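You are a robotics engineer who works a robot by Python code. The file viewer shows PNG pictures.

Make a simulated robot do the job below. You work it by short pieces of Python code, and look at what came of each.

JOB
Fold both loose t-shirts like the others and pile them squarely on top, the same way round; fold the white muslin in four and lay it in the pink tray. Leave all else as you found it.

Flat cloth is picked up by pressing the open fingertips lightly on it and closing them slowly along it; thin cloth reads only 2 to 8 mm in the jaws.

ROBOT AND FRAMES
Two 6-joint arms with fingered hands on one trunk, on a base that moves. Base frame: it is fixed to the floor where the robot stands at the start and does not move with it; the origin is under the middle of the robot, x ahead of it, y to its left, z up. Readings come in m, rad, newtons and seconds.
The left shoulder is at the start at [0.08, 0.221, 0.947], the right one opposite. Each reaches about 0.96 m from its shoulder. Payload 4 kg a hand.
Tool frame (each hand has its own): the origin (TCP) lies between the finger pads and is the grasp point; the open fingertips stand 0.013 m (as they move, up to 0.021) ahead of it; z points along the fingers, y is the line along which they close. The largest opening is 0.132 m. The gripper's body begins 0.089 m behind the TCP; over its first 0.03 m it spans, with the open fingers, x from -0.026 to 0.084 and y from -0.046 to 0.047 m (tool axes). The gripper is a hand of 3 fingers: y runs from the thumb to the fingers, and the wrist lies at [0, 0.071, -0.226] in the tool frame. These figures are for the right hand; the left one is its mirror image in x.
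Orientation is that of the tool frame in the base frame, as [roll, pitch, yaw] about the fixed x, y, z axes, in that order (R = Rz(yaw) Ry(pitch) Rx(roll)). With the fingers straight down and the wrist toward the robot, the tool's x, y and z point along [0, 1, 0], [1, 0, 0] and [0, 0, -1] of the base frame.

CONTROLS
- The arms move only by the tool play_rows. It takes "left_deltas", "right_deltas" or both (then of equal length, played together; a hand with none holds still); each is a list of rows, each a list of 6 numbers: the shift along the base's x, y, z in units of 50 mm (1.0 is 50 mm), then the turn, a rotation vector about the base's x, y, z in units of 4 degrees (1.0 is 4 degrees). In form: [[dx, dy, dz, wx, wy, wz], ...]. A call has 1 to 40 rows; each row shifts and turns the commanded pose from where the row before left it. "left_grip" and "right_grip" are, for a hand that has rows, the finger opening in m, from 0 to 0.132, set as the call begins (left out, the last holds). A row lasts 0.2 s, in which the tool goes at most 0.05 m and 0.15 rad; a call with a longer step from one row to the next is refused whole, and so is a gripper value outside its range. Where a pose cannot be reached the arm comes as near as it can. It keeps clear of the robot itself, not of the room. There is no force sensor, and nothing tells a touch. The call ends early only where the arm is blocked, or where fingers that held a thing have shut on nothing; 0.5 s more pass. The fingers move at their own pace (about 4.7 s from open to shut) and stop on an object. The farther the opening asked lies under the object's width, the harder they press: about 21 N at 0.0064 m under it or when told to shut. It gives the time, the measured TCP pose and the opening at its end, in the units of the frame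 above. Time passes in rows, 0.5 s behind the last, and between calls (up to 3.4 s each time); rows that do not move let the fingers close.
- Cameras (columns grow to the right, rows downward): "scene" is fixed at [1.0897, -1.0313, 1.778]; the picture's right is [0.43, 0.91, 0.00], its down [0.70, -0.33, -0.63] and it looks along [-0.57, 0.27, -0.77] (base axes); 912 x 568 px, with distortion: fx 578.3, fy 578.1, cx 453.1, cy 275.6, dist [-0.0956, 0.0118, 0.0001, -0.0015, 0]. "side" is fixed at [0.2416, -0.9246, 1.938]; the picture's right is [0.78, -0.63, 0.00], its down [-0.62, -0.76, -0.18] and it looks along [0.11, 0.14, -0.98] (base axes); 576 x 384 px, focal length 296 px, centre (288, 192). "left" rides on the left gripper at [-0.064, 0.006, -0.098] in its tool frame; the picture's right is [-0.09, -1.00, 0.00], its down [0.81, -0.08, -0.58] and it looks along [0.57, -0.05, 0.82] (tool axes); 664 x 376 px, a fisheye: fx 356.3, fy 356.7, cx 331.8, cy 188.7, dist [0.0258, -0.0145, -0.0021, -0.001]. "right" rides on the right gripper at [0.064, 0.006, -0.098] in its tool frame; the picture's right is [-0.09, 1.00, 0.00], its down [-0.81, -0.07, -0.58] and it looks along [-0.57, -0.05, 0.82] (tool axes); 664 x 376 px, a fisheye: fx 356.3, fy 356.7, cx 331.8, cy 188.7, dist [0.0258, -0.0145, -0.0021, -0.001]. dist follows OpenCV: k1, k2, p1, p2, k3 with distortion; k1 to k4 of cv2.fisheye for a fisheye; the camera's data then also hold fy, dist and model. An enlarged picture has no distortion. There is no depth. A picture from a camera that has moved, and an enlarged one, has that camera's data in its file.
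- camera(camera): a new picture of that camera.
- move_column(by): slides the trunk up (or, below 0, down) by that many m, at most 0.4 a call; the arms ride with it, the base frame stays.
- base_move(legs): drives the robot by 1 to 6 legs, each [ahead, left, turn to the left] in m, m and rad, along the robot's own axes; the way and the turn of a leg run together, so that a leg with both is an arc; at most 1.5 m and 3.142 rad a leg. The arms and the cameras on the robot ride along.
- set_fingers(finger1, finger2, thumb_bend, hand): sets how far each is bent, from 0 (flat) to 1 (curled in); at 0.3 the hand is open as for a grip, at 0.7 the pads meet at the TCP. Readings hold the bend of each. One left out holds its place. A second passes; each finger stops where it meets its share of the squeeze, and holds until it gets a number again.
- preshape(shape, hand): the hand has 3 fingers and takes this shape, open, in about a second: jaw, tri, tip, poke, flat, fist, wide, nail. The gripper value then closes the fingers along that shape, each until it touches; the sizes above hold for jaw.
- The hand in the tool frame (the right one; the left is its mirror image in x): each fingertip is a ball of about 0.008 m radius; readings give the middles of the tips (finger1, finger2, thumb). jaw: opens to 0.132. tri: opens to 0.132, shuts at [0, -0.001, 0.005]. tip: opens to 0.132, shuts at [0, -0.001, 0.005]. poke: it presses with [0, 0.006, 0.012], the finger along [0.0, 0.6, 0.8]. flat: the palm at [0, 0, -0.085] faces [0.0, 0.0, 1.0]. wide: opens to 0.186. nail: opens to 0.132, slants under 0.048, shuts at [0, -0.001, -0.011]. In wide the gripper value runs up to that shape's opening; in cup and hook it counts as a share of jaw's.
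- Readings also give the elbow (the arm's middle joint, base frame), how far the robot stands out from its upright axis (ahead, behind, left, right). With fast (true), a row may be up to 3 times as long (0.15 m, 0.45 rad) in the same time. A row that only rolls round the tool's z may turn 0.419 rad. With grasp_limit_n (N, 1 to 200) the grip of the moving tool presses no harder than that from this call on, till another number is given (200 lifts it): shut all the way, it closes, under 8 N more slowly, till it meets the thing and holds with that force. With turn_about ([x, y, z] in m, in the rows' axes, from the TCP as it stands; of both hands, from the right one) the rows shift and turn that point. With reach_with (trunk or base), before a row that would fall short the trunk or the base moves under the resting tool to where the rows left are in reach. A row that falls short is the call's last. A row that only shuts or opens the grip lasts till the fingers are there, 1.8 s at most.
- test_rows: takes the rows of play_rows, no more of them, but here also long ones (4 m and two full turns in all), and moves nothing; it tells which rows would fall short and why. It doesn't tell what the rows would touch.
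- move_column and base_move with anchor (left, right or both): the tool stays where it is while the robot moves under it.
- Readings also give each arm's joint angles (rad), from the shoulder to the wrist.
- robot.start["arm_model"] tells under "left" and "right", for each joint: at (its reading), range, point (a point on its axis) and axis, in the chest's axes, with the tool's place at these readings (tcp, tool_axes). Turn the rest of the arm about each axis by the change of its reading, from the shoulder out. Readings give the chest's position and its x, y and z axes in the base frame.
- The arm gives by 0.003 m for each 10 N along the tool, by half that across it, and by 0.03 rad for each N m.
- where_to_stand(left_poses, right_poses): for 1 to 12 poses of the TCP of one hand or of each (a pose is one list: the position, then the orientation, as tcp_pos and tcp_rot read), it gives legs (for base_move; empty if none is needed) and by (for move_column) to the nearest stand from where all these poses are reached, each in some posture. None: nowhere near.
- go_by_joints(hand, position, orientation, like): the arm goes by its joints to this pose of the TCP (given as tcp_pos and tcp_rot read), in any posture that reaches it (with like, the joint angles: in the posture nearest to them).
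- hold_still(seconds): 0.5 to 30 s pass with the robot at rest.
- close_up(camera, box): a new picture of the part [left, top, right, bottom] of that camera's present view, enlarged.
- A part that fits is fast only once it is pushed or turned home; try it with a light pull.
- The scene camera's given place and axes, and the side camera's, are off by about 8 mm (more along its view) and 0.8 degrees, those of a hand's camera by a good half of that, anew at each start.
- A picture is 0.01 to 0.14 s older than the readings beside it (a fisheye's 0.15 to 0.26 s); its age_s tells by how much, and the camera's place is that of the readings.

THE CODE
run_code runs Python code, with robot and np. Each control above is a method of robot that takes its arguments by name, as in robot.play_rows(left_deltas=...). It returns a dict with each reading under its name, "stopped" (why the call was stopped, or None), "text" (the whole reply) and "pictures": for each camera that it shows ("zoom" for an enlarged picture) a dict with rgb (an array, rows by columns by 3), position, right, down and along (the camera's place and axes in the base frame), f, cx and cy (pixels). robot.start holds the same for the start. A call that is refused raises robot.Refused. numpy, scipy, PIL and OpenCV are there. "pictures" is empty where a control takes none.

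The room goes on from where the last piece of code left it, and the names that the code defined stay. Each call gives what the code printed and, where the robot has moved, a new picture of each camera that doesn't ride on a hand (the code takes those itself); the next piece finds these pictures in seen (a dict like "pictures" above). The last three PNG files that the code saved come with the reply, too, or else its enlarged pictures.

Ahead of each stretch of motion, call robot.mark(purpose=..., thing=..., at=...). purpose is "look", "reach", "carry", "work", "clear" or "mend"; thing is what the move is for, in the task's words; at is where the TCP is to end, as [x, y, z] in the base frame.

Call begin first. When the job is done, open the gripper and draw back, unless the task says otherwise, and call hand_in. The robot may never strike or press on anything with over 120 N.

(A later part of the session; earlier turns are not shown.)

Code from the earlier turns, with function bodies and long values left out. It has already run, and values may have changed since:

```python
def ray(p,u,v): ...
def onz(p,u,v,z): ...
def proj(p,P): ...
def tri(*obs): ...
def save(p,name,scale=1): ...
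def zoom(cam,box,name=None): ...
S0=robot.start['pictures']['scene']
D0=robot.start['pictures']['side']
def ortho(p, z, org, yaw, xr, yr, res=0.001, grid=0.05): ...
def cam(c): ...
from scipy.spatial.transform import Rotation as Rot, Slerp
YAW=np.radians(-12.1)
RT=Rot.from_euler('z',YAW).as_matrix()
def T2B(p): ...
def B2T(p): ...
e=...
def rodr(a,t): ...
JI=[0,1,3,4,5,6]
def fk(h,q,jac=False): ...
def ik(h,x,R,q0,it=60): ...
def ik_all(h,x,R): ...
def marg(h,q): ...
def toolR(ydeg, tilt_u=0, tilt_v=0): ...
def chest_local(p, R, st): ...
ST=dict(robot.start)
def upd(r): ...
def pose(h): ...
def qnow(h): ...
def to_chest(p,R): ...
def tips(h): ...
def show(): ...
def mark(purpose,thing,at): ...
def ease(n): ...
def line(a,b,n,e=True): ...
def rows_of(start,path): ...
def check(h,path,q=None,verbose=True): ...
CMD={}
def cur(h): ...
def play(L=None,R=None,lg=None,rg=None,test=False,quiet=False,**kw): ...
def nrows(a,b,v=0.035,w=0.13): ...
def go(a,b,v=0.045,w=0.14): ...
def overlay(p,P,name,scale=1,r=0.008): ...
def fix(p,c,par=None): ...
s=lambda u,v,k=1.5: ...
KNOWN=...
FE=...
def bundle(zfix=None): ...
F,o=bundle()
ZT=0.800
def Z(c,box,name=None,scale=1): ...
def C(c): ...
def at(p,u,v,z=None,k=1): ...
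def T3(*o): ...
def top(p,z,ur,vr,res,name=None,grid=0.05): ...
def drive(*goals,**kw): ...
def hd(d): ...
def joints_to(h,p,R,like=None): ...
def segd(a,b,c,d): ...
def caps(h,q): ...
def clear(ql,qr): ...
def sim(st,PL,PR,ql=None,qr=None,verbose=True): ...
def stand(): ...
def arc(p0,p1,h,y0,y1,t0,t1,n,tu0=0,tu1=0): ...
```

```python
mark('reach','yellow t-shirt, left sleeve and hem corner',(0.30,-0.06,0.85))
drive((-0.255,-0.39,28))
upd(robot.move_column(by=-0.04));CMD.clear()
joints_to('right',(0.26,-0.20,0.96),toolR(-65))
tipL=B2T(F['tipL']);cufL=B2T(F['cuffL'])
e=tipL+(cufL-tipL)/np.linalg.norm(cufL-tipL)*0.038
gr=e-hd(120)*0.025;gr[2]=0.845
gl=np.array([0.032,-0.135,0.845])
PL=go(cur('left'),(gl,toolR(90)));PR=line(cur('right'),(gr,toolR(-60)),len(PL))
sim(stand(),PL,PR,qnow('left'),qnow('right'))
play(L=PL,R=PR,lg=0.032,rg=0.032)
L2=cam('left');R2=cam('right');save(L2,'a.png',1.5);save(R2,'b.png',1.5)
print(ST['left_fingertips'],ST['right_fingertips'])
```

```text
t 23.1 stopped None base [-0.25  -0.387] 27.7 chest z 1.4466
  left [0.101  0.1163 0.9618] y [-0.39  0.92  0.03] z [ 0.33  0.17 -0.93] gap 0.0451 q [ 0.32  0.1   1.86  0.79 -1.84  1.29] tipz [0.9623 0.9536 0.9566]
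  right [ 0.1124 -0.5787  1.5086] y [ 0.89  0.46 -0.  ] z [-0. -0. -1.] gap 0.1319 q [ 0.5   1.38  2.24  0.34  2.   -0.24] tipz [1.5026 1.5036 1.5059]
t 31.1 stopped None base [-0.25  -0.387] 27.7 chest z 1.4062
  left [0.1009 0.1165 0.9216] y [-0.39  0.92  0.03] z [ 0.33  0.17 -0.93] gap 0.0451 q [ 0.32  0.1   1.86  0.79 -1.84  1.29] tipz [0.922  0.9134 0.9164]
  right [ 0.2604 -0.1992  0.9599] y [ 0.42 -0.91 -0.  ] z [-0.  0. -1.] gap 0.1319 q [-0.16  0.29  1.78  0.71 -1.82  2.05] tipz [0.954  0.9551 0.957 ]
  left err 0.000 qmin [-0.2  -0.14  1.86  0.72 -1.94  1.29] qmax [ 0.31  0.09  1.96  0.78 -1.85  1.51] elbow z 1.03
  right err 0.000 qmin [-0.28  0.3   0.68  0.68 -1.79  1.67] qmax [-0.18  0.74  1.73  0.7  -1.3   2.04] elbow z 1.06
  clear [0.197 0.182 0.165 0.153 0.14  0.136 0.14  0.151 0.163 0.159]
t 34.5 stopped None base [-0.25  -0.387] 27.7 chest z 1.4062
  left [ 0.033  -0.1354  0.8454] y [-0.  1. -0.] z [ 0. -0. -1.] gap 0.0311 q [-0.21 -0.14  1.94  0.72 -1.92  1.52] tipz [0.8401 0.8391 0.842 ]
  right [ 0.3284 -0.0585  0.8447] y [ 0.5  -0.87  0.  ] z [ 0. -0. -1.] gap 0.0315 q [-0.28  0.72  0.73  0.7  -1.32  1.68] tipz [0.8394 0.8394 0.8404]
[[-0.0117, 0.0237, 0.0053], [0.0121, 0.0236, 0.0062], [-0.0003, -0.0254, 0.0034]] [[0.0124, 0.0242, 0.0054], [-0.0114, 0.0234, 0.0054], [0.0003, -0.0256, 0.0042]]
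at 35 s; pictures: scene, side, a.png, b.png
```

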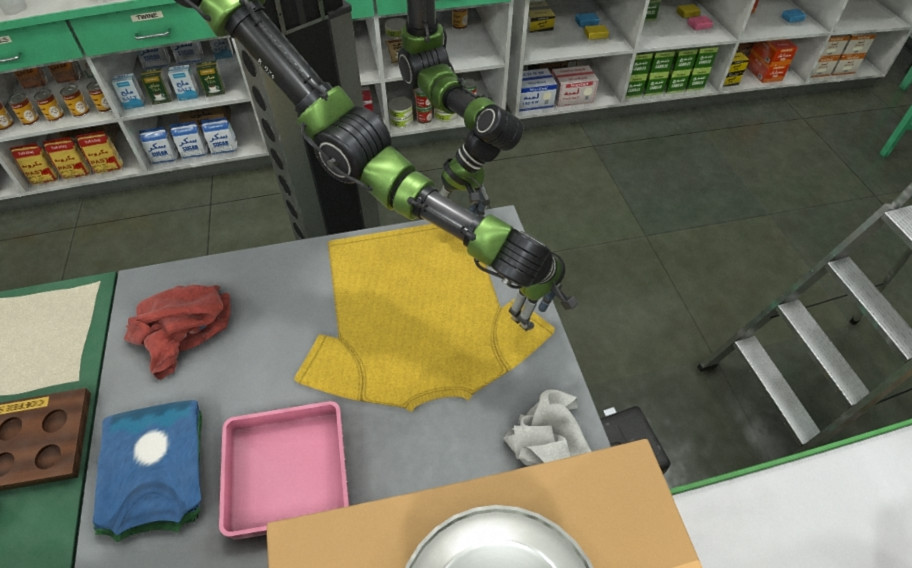

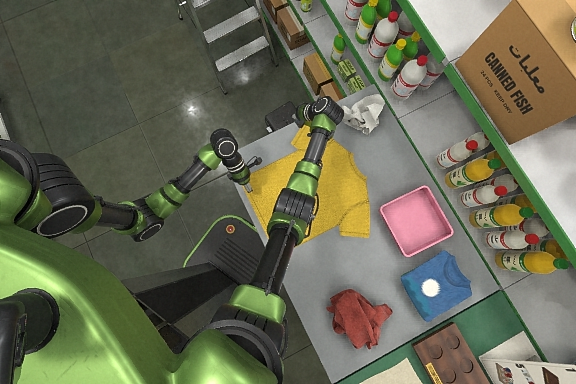

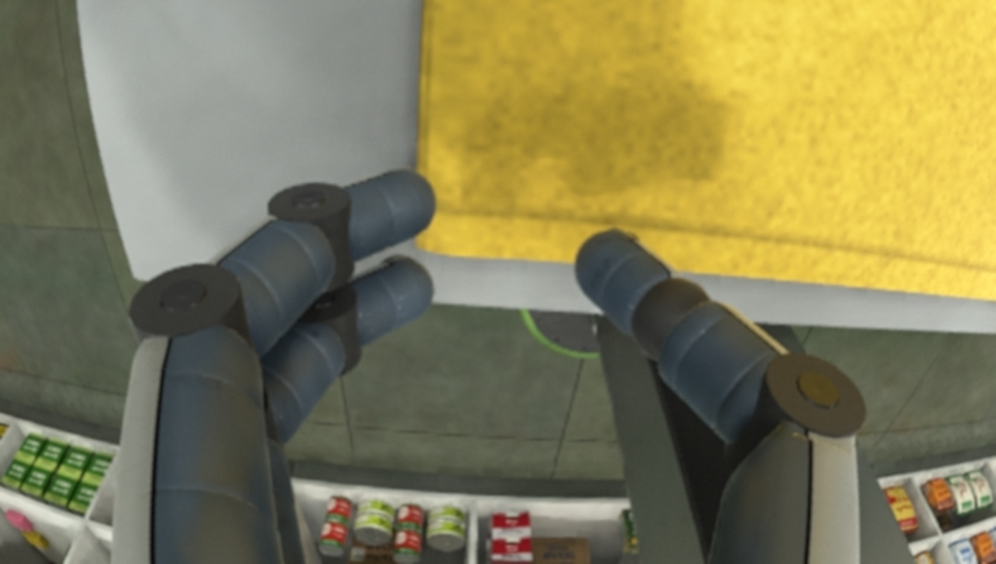

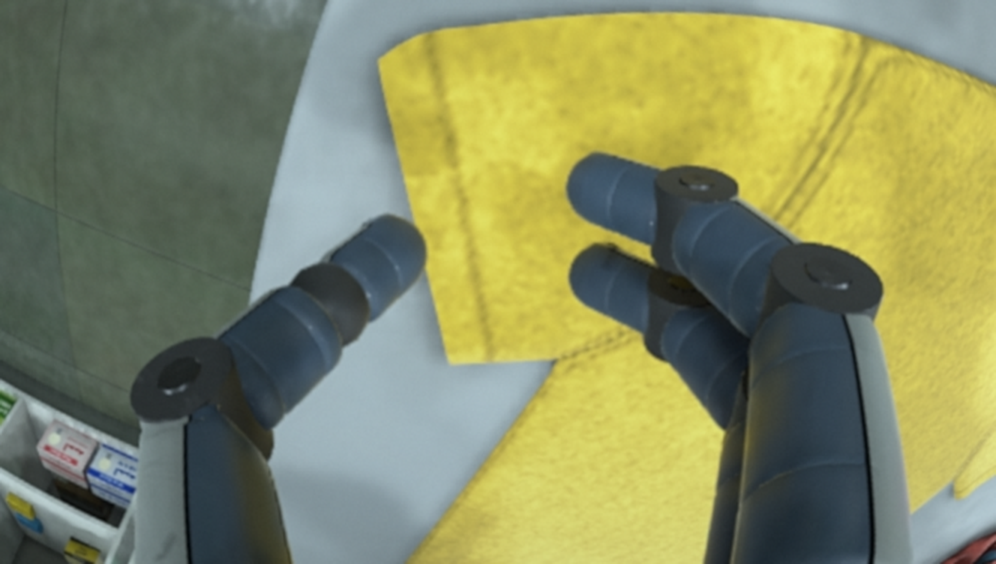

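```python
def nomtips(h):
    p,R=pose(h);g=ST[h+'_finger_gap']/2+0.008;sx=1 if h=='right' else -1
    return p+np.array([[sx*.012,g,.0052],[-sx*.012,g,.0052],[0,-g-.001,.0042]])@R.T
a=T2B(nomtips('left'));b=T2B(nomtips('right'))
KNOWN+=[(a[0],L2,'left',s(401,204)),(a[1],L2,'left',s(401,288)),(a[2],L2,'left',s(608,265)),(b[0],R2,'right',s(602,187)),(b[1],R2,'right',s(602,276)),(b[2],R2,'right',s(392,248))]
FE['hemL'][1].append((L2,'left',s(417,250)));FE['corner'][1].append((L2,'left',s(135,281)))
FE['cuffL'][1].append((R2,'right',s(449,365)));FE['pitL'][1].append((R2,'right',s(555,360)));FE['cuffR'][1].append((R2,'right',s(955,499)))
F,o=bundle()
for n in F:print(n,np.round(B2T(F[n]),4))
top(fix(L2,'left'),ZT+.002,(-0.04,0.12),(-0.22,-0.05),0.00025,'a.png',0.01)
top(fix(R2,'right'),ZT+.002,(0.22,0.42),(-0.18,0.02),0.0003,'b.png',0.01);
```

```text
cost 38.10237519164051 77 zt 0.8000389122437896 +- 0.0011265919950639652
scene [ 3.2  0.2 -8.6] [-0.79 -0.41 -0.33]
side [-1.8  0.4 -3. ] [-0.15 -0.36  0.02]
left [-0.7 -0.  -0.8] [ 0.2  -0.39  0.15]
right [-0.   2.2  3. ] [ 0.   -0.05  0.  ]
corner [-0.0152  0.0028  0.8   ]
hemL [ 0.0081 -0.1111  0.8   ]
hemR [ 0.0076 -0.4448  0.8   ]
cuffL [ 0.2552 -0.0722  0.8   ]
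pitL [ 0.271  -0.1078  0.8   ]
pitR [ 0.2735 -0.4458  0.8   ]
tipL [ 0.3492 -0.0169  0.8   ]
cuffR [ 0.2557 -0.4831  0.8   ]
tipR [ 0.3486 -0.5403  0.8   ]
neckR [ 0.4616 -0.3306  0.8   ]
neckL [ 0.4625 -0.2228  0.8   ]
corner2 [-0.0124 -0.922   0.8   ]
at 35 s; pictures: a.png, b.png
```

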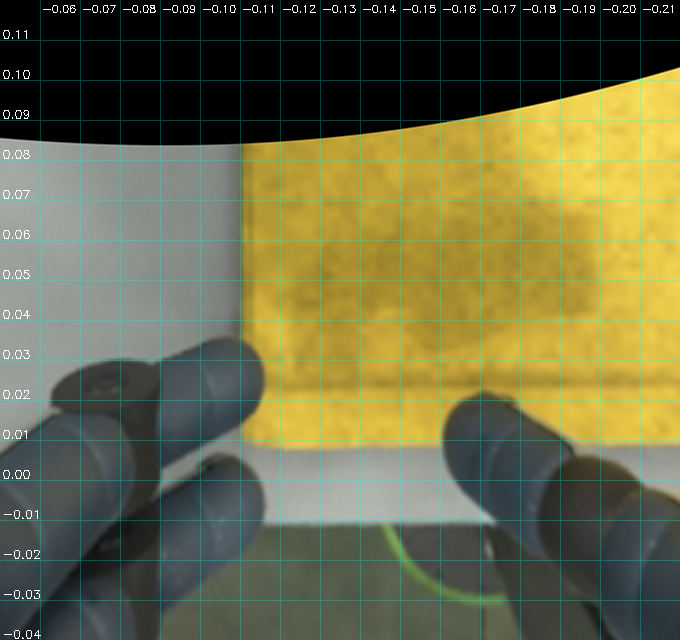

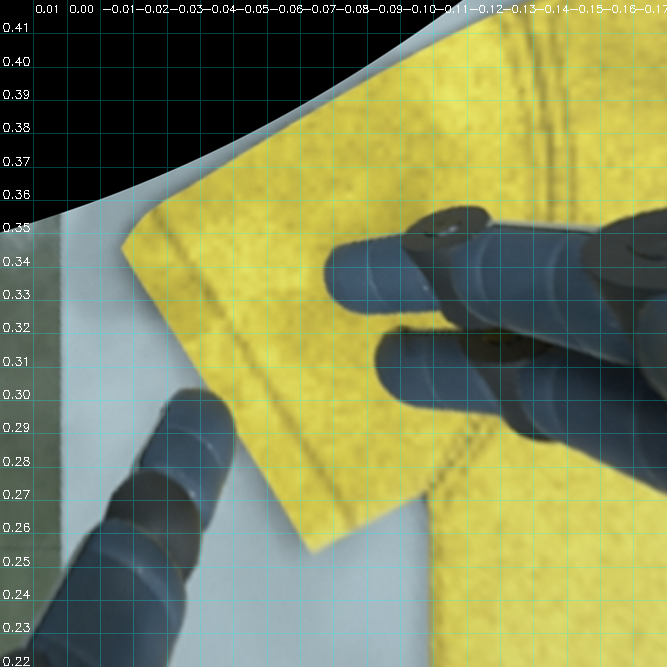

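```python
gl=np.array([0.032,-0.138,0.8145]);gr=np.array([0.3295,-0.060,0.8145])
mark('reach','yellow t-shirt, left sleeve and hem corner',gr)
play(L=line(cur('left'),(gl,toolR(90)),6),R=line(cur('right'),(gr,toolR(-60)),6))
print(ST['left_fingertips'],ST['right_fingertips'],ST['left_bend'],ST['right_bend'])
def hands(n1='a.png',n2='b.png'):
    global HL,HR
    HL=C('left');HR=C('right');save(HL,n1,1.5);save(HR,n2,1.5)
hands()
```

```text
t 36.2 stopped None base [-0.25  -0.387] 27.7 chest z 1.4063
  left [ 0.0325 -0.1388  0.8161] y [-0.  1. -0.] z [ 0.01 -0.   -1.  ] gap 0.0311 q [-0.22 -0.15  1.87  0.7  -1.84  1.46] tipz [0.8109 0.8098 0.8127]
  right [ 0.3299 -0.06    0.8161] y [ 0.5  -0.87  0.  ] z [ 0. -0. -1.] gap 0.0315 q [-0.28  0.78  0.52  0.72 -1.22  1.58] tipz [0.8108 0.8108 0.8118]
[[-0.0117, 0.0237, 0.0053], [0.0121, 0.0236, 0.0062], [-0.0003, -0.0254, 0.0034]] [[0.0124, 0.0242, 0.0054], [-0.0114, 0.0234, 0.0054], [0.0003, -0.0256, 0.0042]] [0.6, 0.6, 0.6] [0.6, 0.6, 0.6]
at 36 s; pictures: scene, side, a.png, b.png
```

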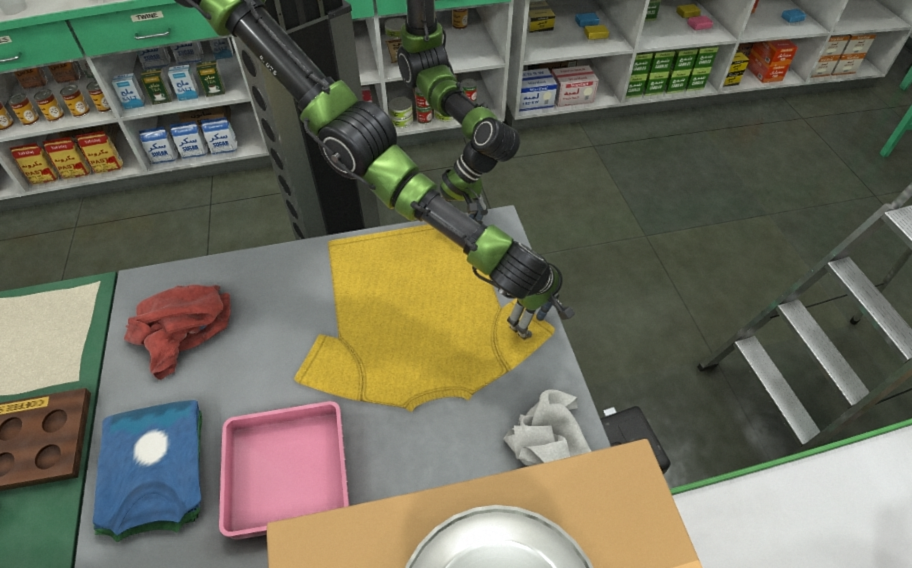

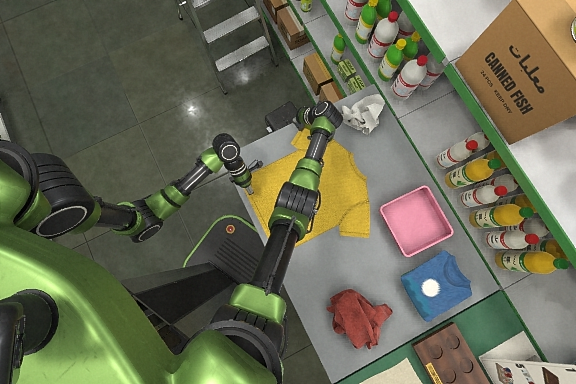

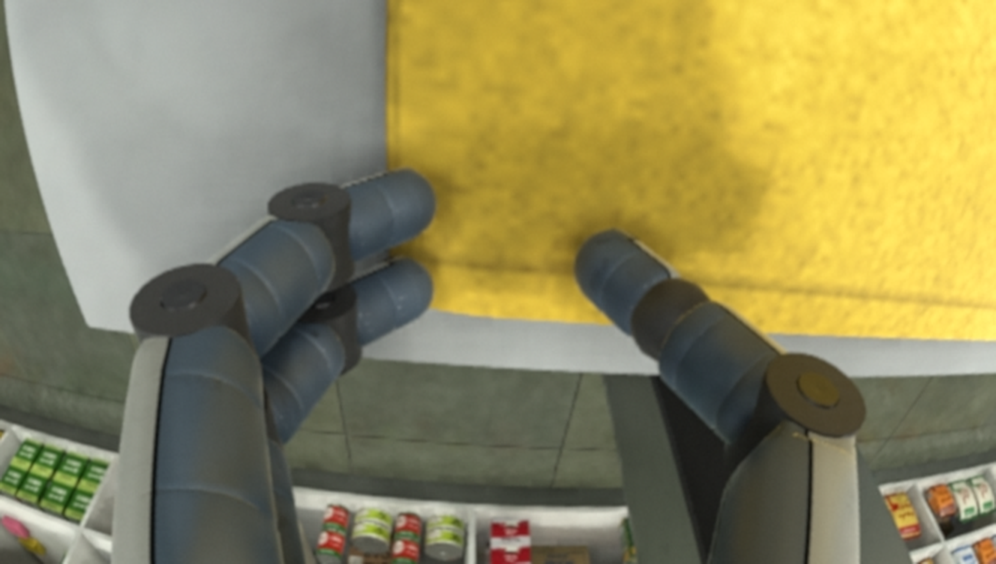

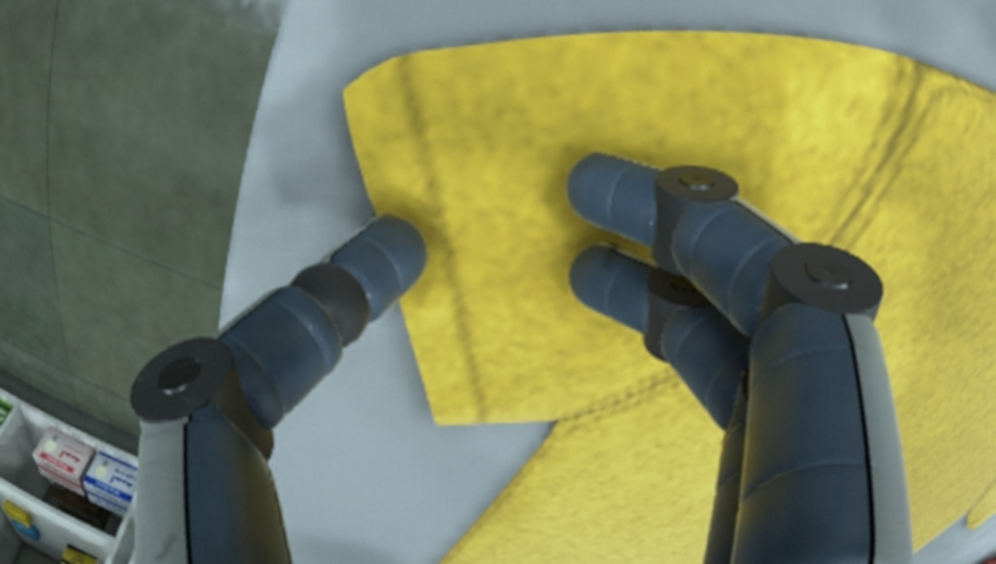

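```python
mark('work','yellow t-shirt, pinch the left side',gr)
def sh(P,d): return (np.array(P[0])+np.array(d),P[1])
a=cur('left');b=cur('right')
PL=line(a,sh(a,hd(-90)*0.013),6,False);PR=line(b,sh(b,hd(-60)*0.013),6,False)
play(L=PL+[PL[-1]]*4,R=PR+[PR[-1]]*4,lg=0,rg=0)
print(ST['left_fingertips'],ST['right_fingertips'],ST['left_bend'],ST['right_bend'])
hands()
```

```text
t 38.6 stopped None base [-0.25  -0.387] 27.7 chest z 1.4062
  left [ 0.0331 -0.1516  0.8161] y [-0.  1. -0.] z [ 0.01 -0.   -1.  ] gap 0.0 q [-0.26 -0.16  1.87  0.71 -1.82  1.49] tipz [0.8116 0.8099 0.8125]
  right [ 0.3366 -0.0714  0.8163] y [ 0.5  -0.87  0.  ] z [ 0. -0. -1.] gap 0.0 q [-0.26  0.76  0.57  0.72 -1.25  1.58] tipz [0.8114 0.8113 0.8117]
[[-0.0115, 0.0032, 0.0046], [0.0127, 0.0046, 0.0061], [-0.0002, -0.0085, 0.0036]] [[0.0123, 0.0039, 0.0049], [-0.0116, 0.0023, 0.005], [-0.0006, -0.0076, 0.0046]] [0.72, 0.71, 0.7] [0.71, 0.72, 0.7]
at 39 s; pictures: scene, side, a.png, b.png
```

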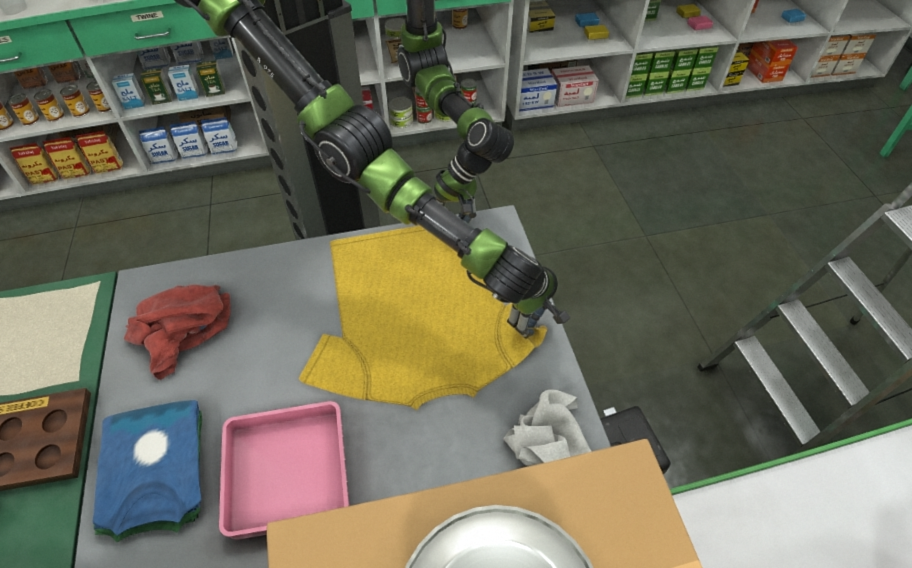

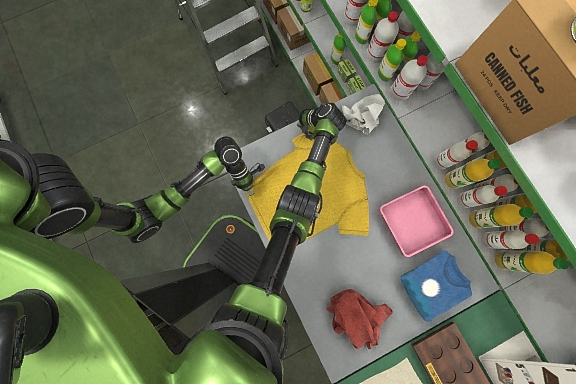

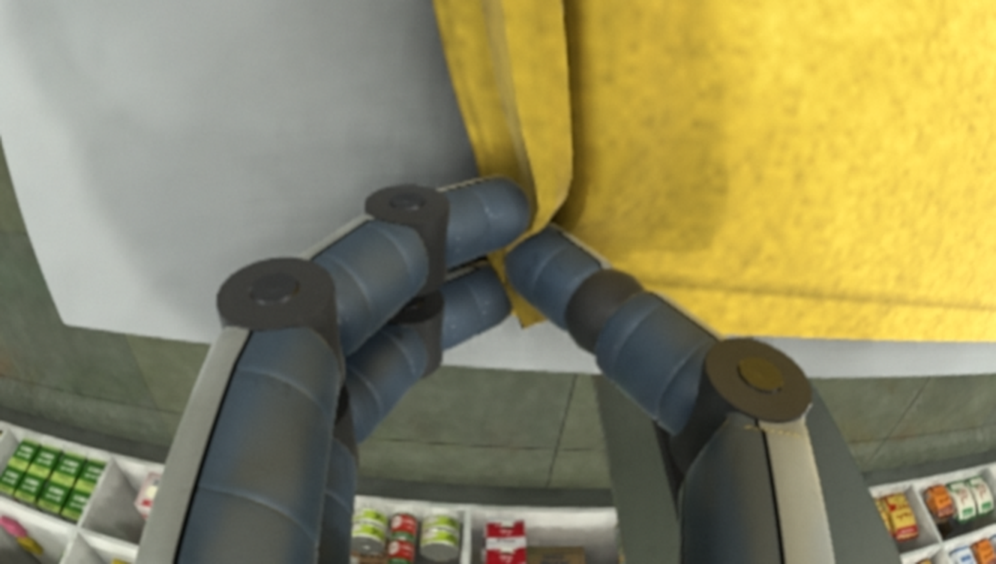

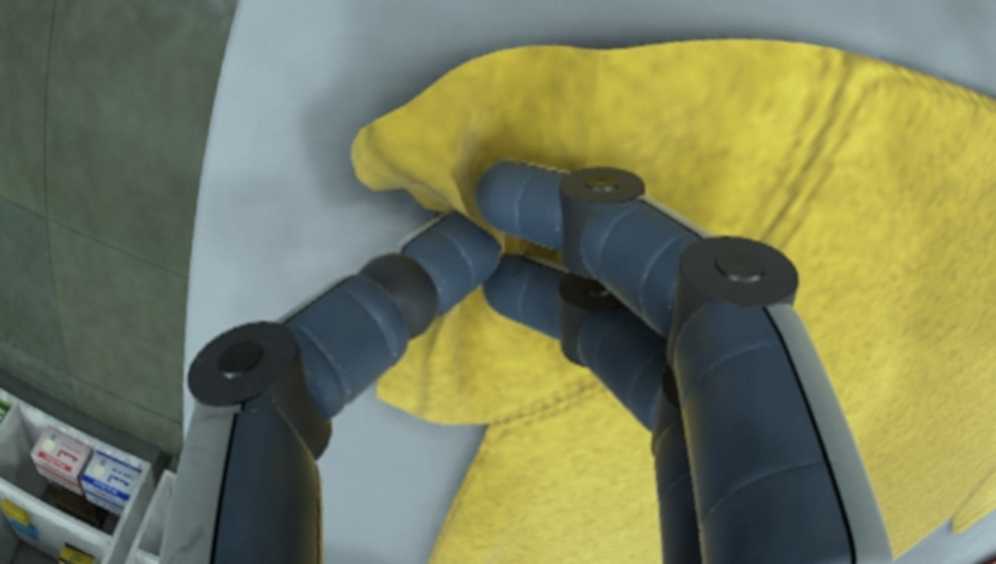

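```python
Sx=Z('scene',[280,200,590,420])
top(Sx,ZT+.003,(-0.05,0.52),(-0.6,0.05),0.0007,'c.png')
mark('work','yellow t-shirt, fold the left side in',(0.33,-0.30,0.83))
a=cur('left');b=cur('right')
PL=line(a,((0.032,-0.160,0.842),toolR(90,0,8)),7);PR=line(b,((0.333,-0.098,0.875),toolR(-68,0,5)),7)
play(L=PL,R=PR)
hands()
```

```text
t 45.1 stopped None base [-0.25  -0.387] 27.7 chest z 1.4061
  left [ 0.0324 -0.1605  0.8421] y [-0.    0.99  0.14] z [ 0.    0.14 -0.99] gap 0.0 q [-0.39 -0.17  1.98  0.58 -1.82  1.62] tipz [0.838  0.8366 0.8374]
  right [ 0.3324 -0.0995  0.8749] y [ 0.38 -0.92 -0.08] z [ 0.01  0.08 -1.  ] gap 0.0 q [-0.2   0.52  1.14  0.73 -1.4   1.83] tipz [0.8702 0.8697 0.8709]
at 46 s; pictures: scene, side, c.png, a.png, b.png
```

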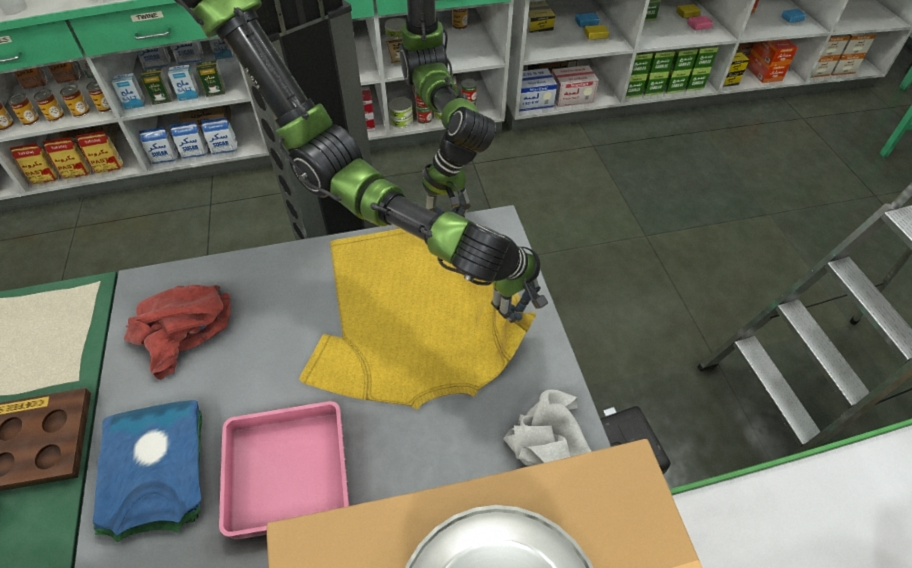

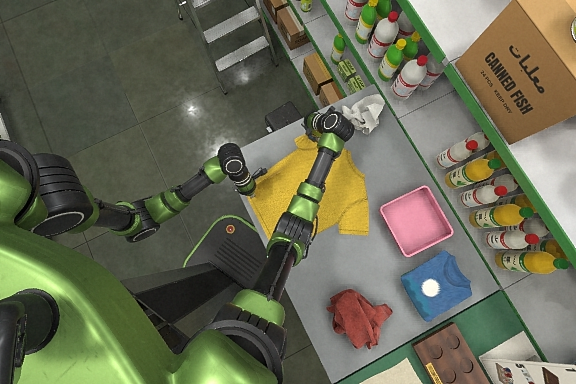

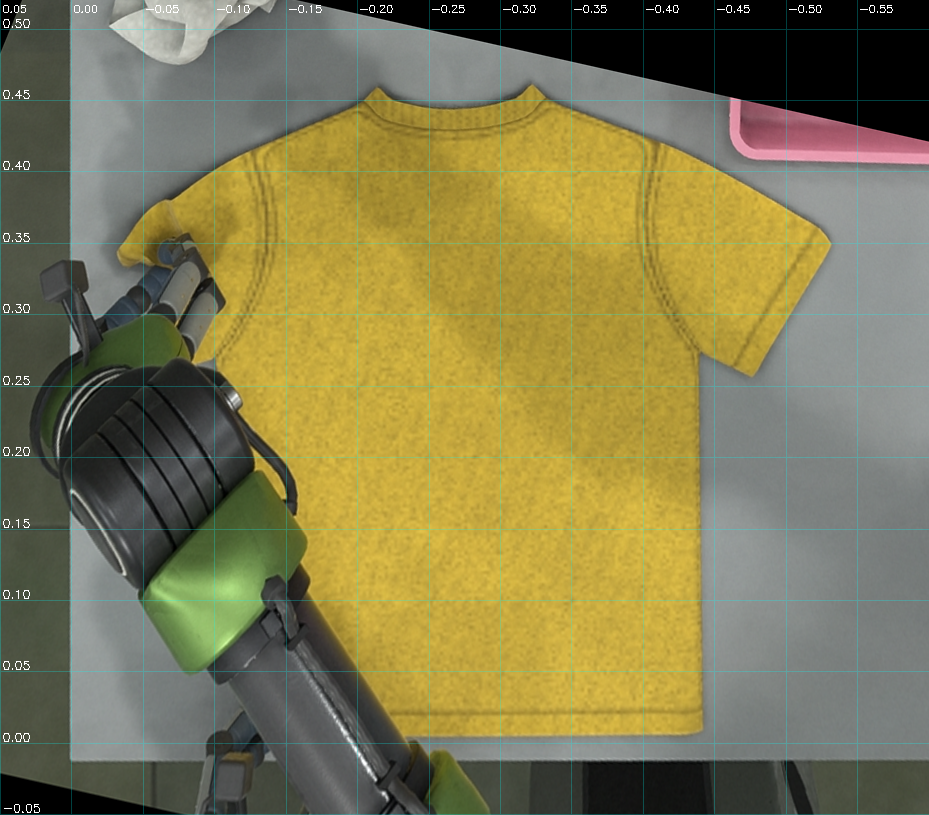

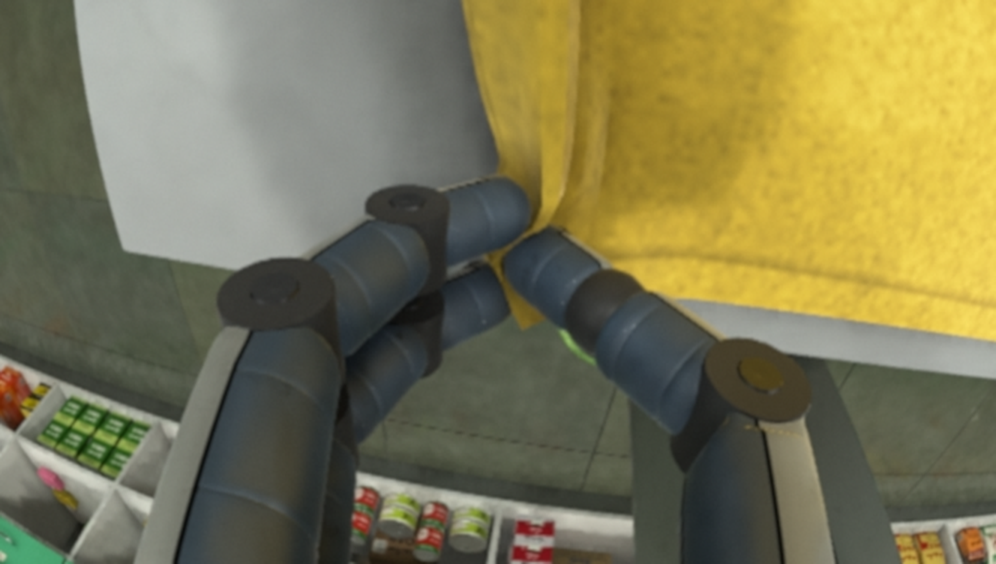

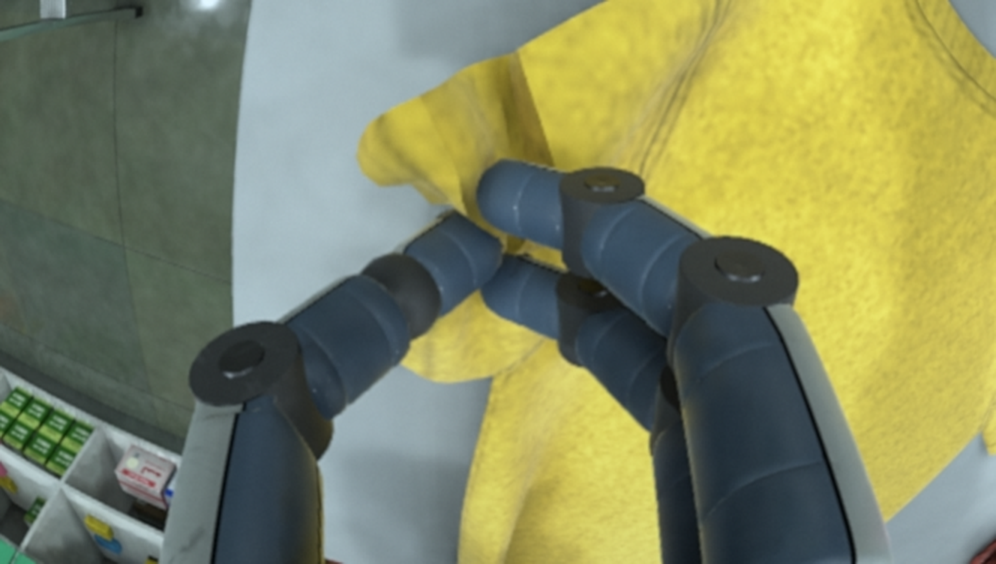

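```python
from scipy.interpolate import CubicSpline,PchipInterpolator
def spline(keys,n,ts=None,e=True):
    ts=np.linspace(0,1,len(keys)) if ts is None else np.array(ts,float)/ts[-1]
    P=np.array([k[0] for k in keys],float)
    cs=CubicSpline(ts,P,bc_type='natural') if len(keys)>2 else (lambda t:P[0]+(P[1]-P[0])*t)
    sl=Slerp(ts,Rot.from_matrix([k[1] for k in keys]))
    return [(cs(t),sl(min(max(t,0),1)).as_matrix()) for t in (ease(n) if e else np.linspace(0,1,n+1)[1:])]
PL=spline([cur('left'),((0.032,-0.180,0.846),toolR(90,0,20)),((0.032,-0.203,0.843),toolR(90,0,32)),((0.032,-0.222,0.831),toolR(90,0,40))],18)
PR=spline([cur('right'),((0.334,-0.175,0.908),toolR(-85,0,15)),((0.335,-0.255,0.884),toolR(-102,0,25)),((0.335,-0.298,0.833),toolR(-115,0,32))],18)
sim(stand(),PL,PR,qnow('left'),qnow('right'))
play(L=PL,R=PR)
hands();Z('scene',[280,200,590,420],'c.png');
```

```text
left err 0.000 qmin [-0.95 -0.17  1.81  0.   -1.83  1.62] qmax [-0.39 -0.08  2.    0.56 -1.74  2.04] elbow z 1.03
  right err 0.000 qmin [-0.2   0.03  1.15  0.75 -1.4   1.85] qmax [ 0.29  0.52  1.64  1.19 -1.11  2.05] elbow z 1.03
  clear [0.142 0.142 0.14  0.136 0.131 0.12  0.111 0.103 0.097]
t 51.1 stopped None base [-0.25  -0.387] 27.7 chest z 1.4062
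  left [ 0.0317 -0.2225  0.8313] y [0.   0.77 0.64] z [ 0.    0.64 -0.77] gap 0.0 q [-0.96 -0.07  1.82 -0.   -1.74  2.04] tipz [0.8298 0.8296 0.8231]
  right [ 0.3349 -0.299   0.8334] y [-0.42 -0.77 -0.48] z [ 0.    0.53 -0.85] gap 0.0 q [ 0.3   0.02  1.54  1.18 -1.12  1.98] tipz [0.8247 0.8318 0.8332]
at 51 s; pictures: scene, side, a.png, b.png, c.png
```

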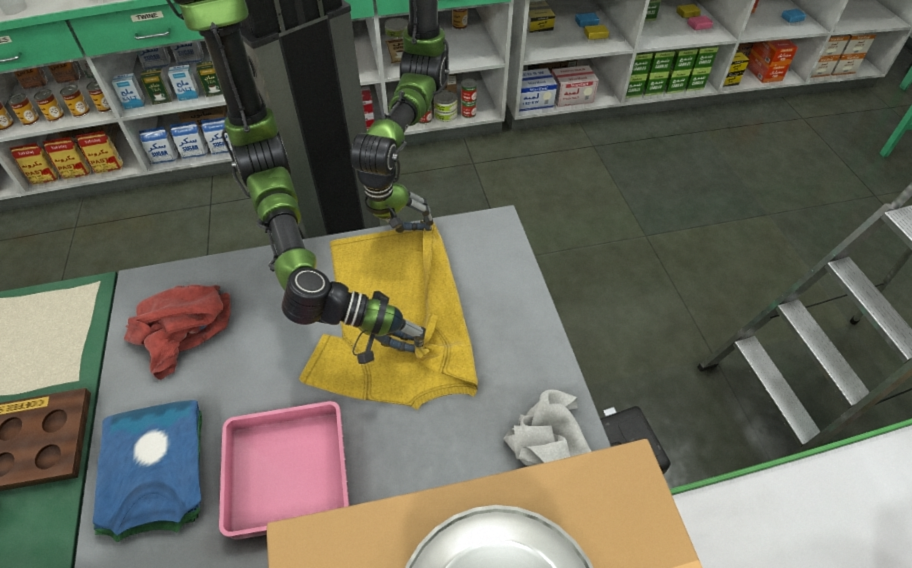

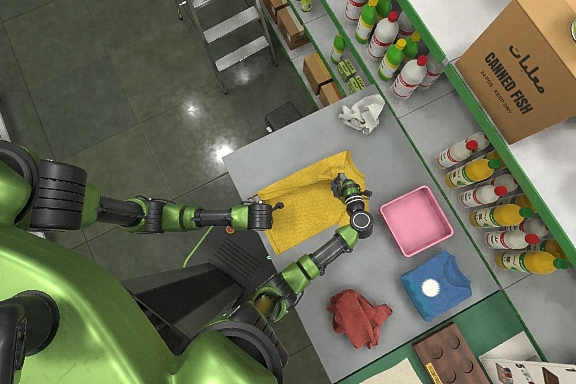

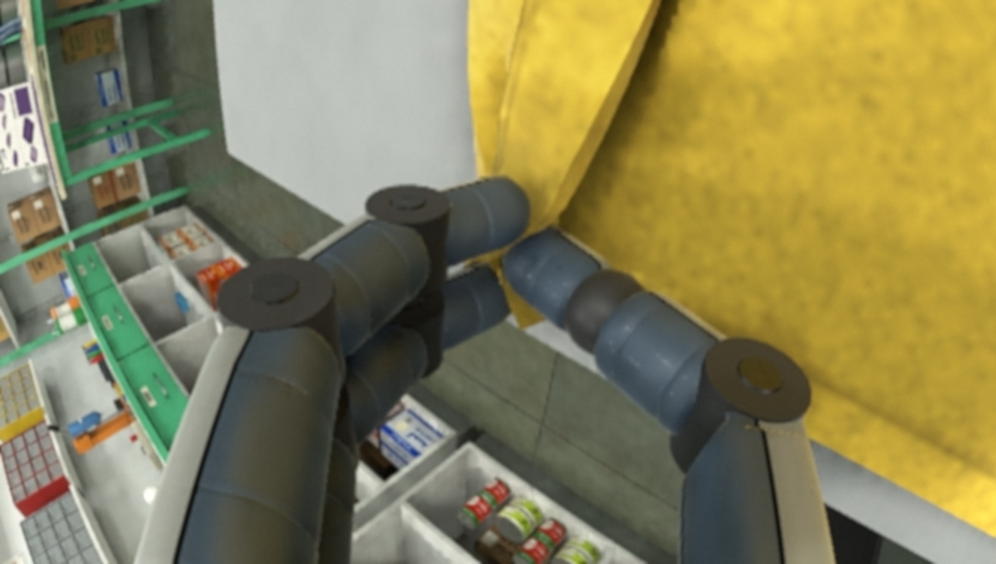

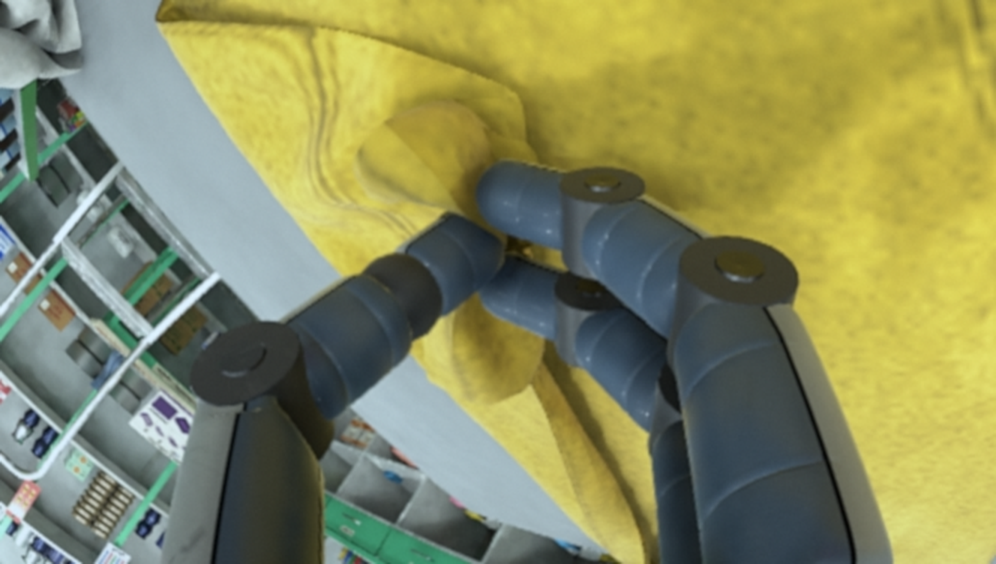

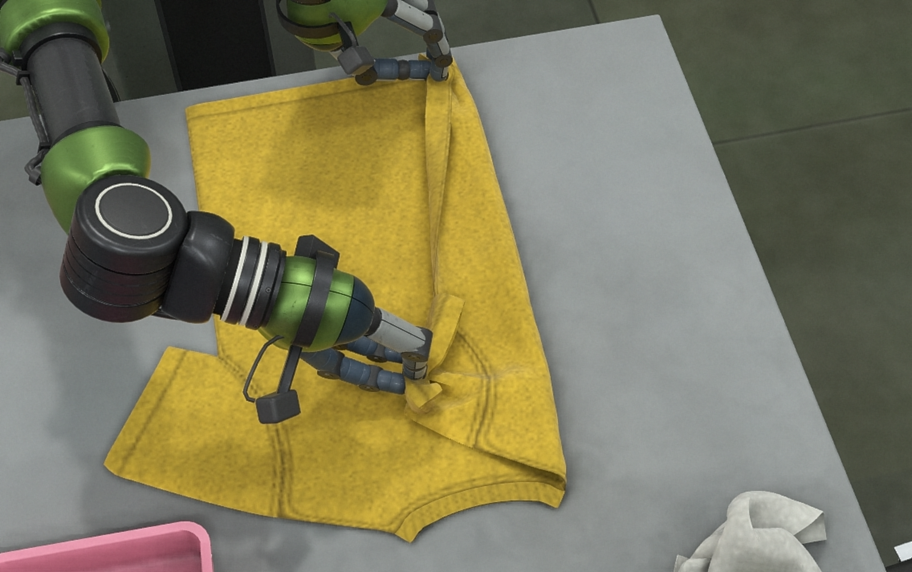

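```python
def maps(ur=(-0.05,0.52),vr=(-0.6,0.0),z=0.805,res=0.0007,n1='a.png',n2='b.png'):
    global MS,MD
    cs=T2B([[u,v,z] for u in ur for v in vr])
    def box(p,W,H):
        q=proj(p,cs);return [float(max(0,q[:,0].min())),float(max(0,q[:,1].min())),float(min(W,q[:,0].max())),float(min(H,q[:,1].max()))]
    MS=Z('scene',box(fix(S0,'scene'),912,568));MD=Z('side',box(fix(D0,'side'),576,384))
    if n1: top(MS,z,ur,vr,res,n1)
    if n2: top(MD,z,ur,vr,res,n2)
maps()
```

```text
at 51 s; pictures: a.png, b.png
```

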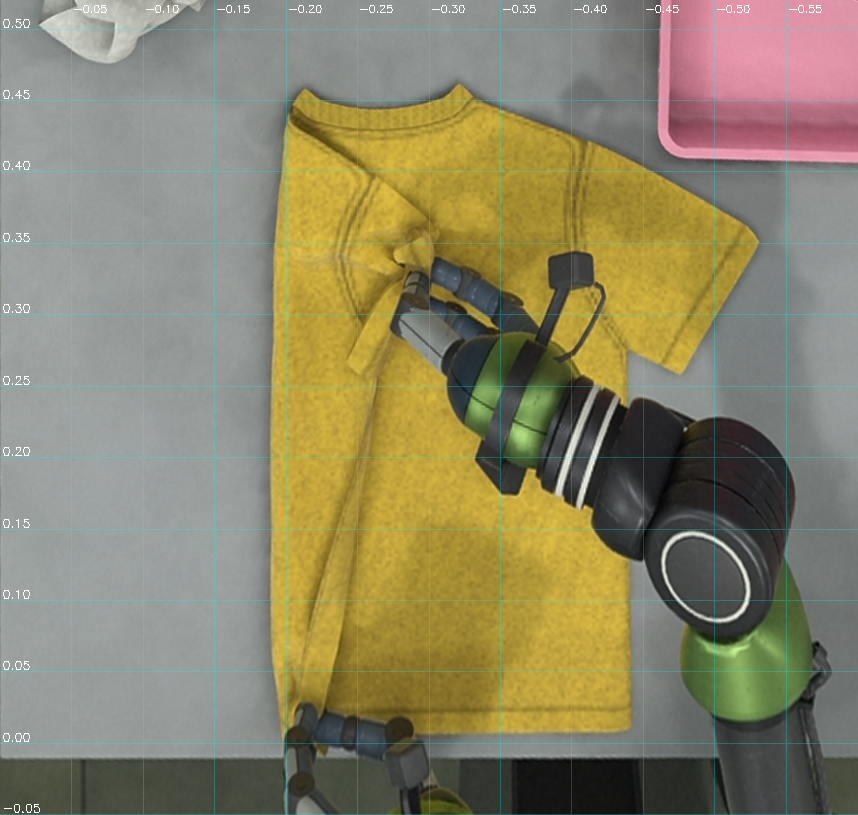

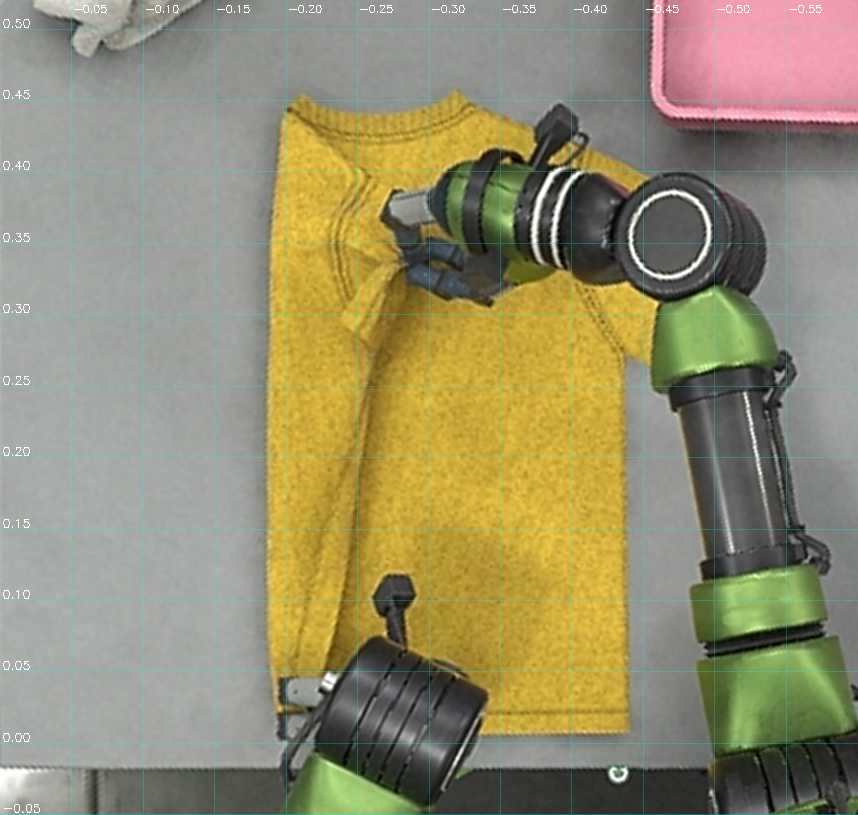

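```python
a=cur('left');b=cur('right')
a1=((0.032,-0.212,0.829),toolR(90,0,40));b1=((0.338,-0.279,0.829),toolR(-112,0,32))
play(L=line(a,a1,5),R=line(b,b1,5),quiet=True)
mark('clear','yellow t-shirt',(0.33,-0.34,0.88))
a2=sh(a1,(0,-0.004,0.005));b2=sh(b1,(0,-0.004,0.005))
PL=line(a1,a2,5,False)+line(a2,((0.035,-0.275,0.872),toolR(90,0,25)),8)
PR=line(b1,b2,5,False)+line(b2,((0.335,-0.345,0.875),toolR(-115,0,20)),8)
play(L=PL,R=PR,lg=0.032,rg=0.032)
maps(n2=None);hands('b.png','c.png')
```

```text
t 55.9 stopped None base [-0.25  -0.387] 27.7 chest z 1.4062
  left [ 0.0353 -0.2751  0.8723] y [0.   0.9  0.43] z [-0.    0.43 -0.9 ] gap 0.0329 q [-0.93 -0.05  1.96  0.24 -1.79  2.08] tipz [0.8772 0.8782 0.8582]
  right [ 0.3341 -0.3469  0.8753] y [-0.42 -0.85 -0.31] z [ 0.    0.34 -0.94] gap 0.0333 q [ 0.33  0.02  1.77  0.9  -1.29  2.19] tipz [0.8608 0.8653 0.8796]
at 56 s; pictures: scene, side, a.png, b.png, c.png
```

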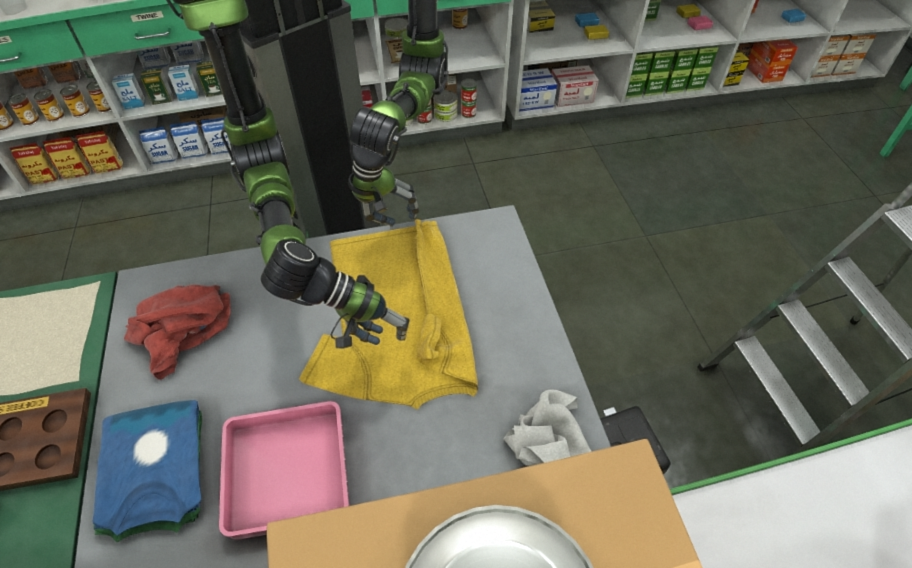

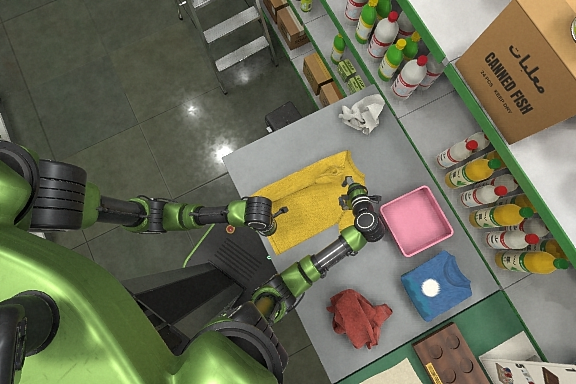

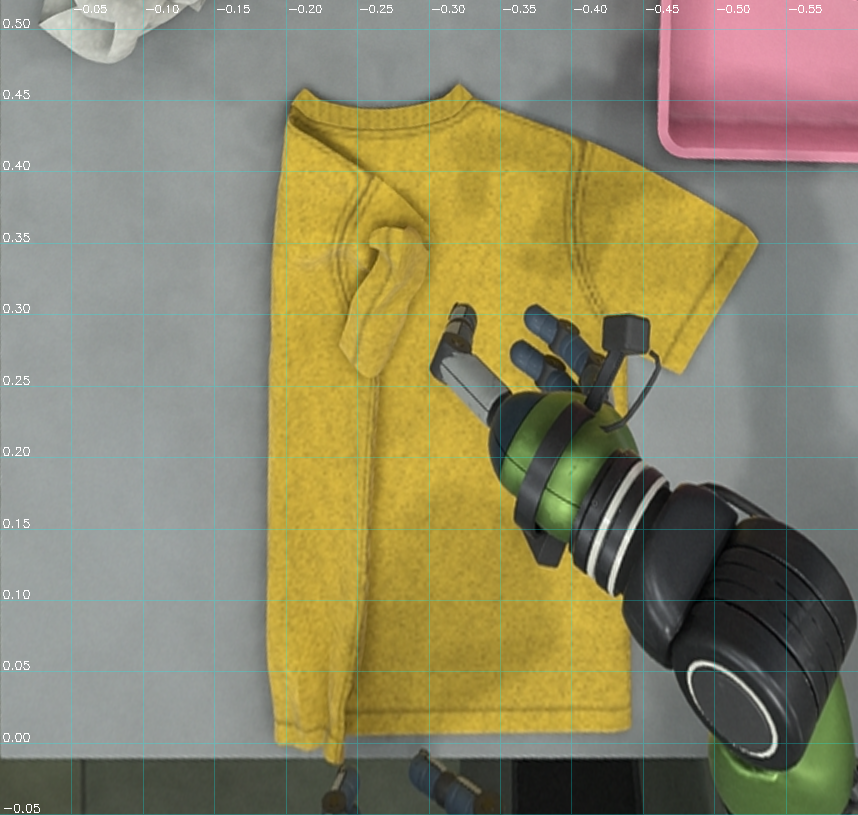

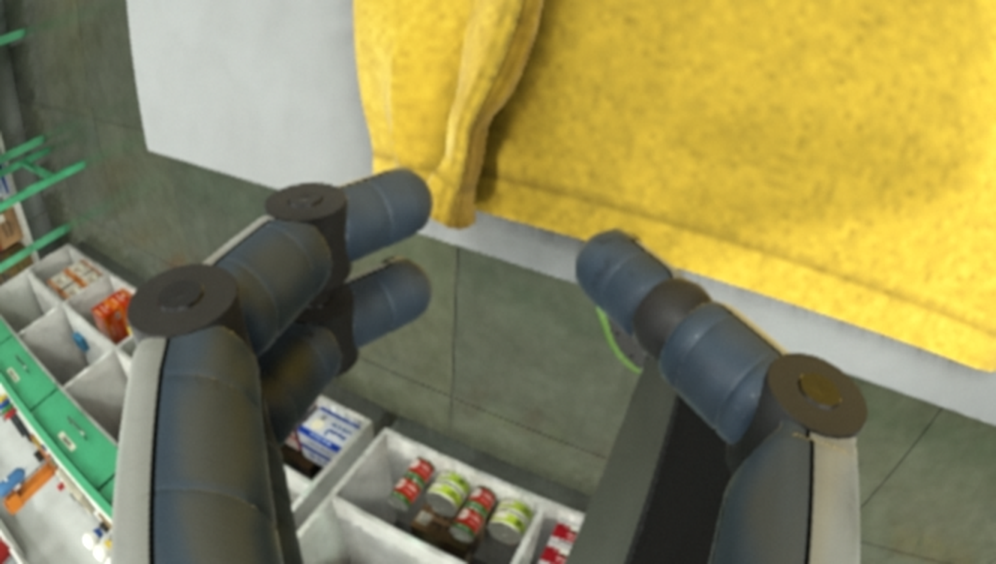

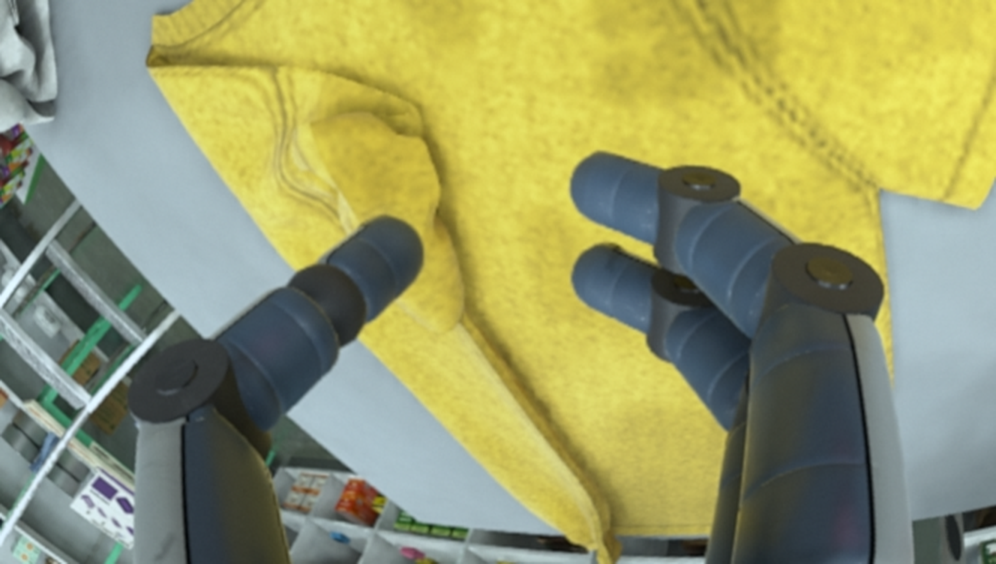

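```python
za=Z('scene',[380,290,500,400],'a.png');zb=Z('scene',[370,200,490,280],'b.png');zc=Z('side',[280,140,376,204],'c.png',1.5)
```

```text
at 56 s; pictures: a.png, b.png, c.png
```

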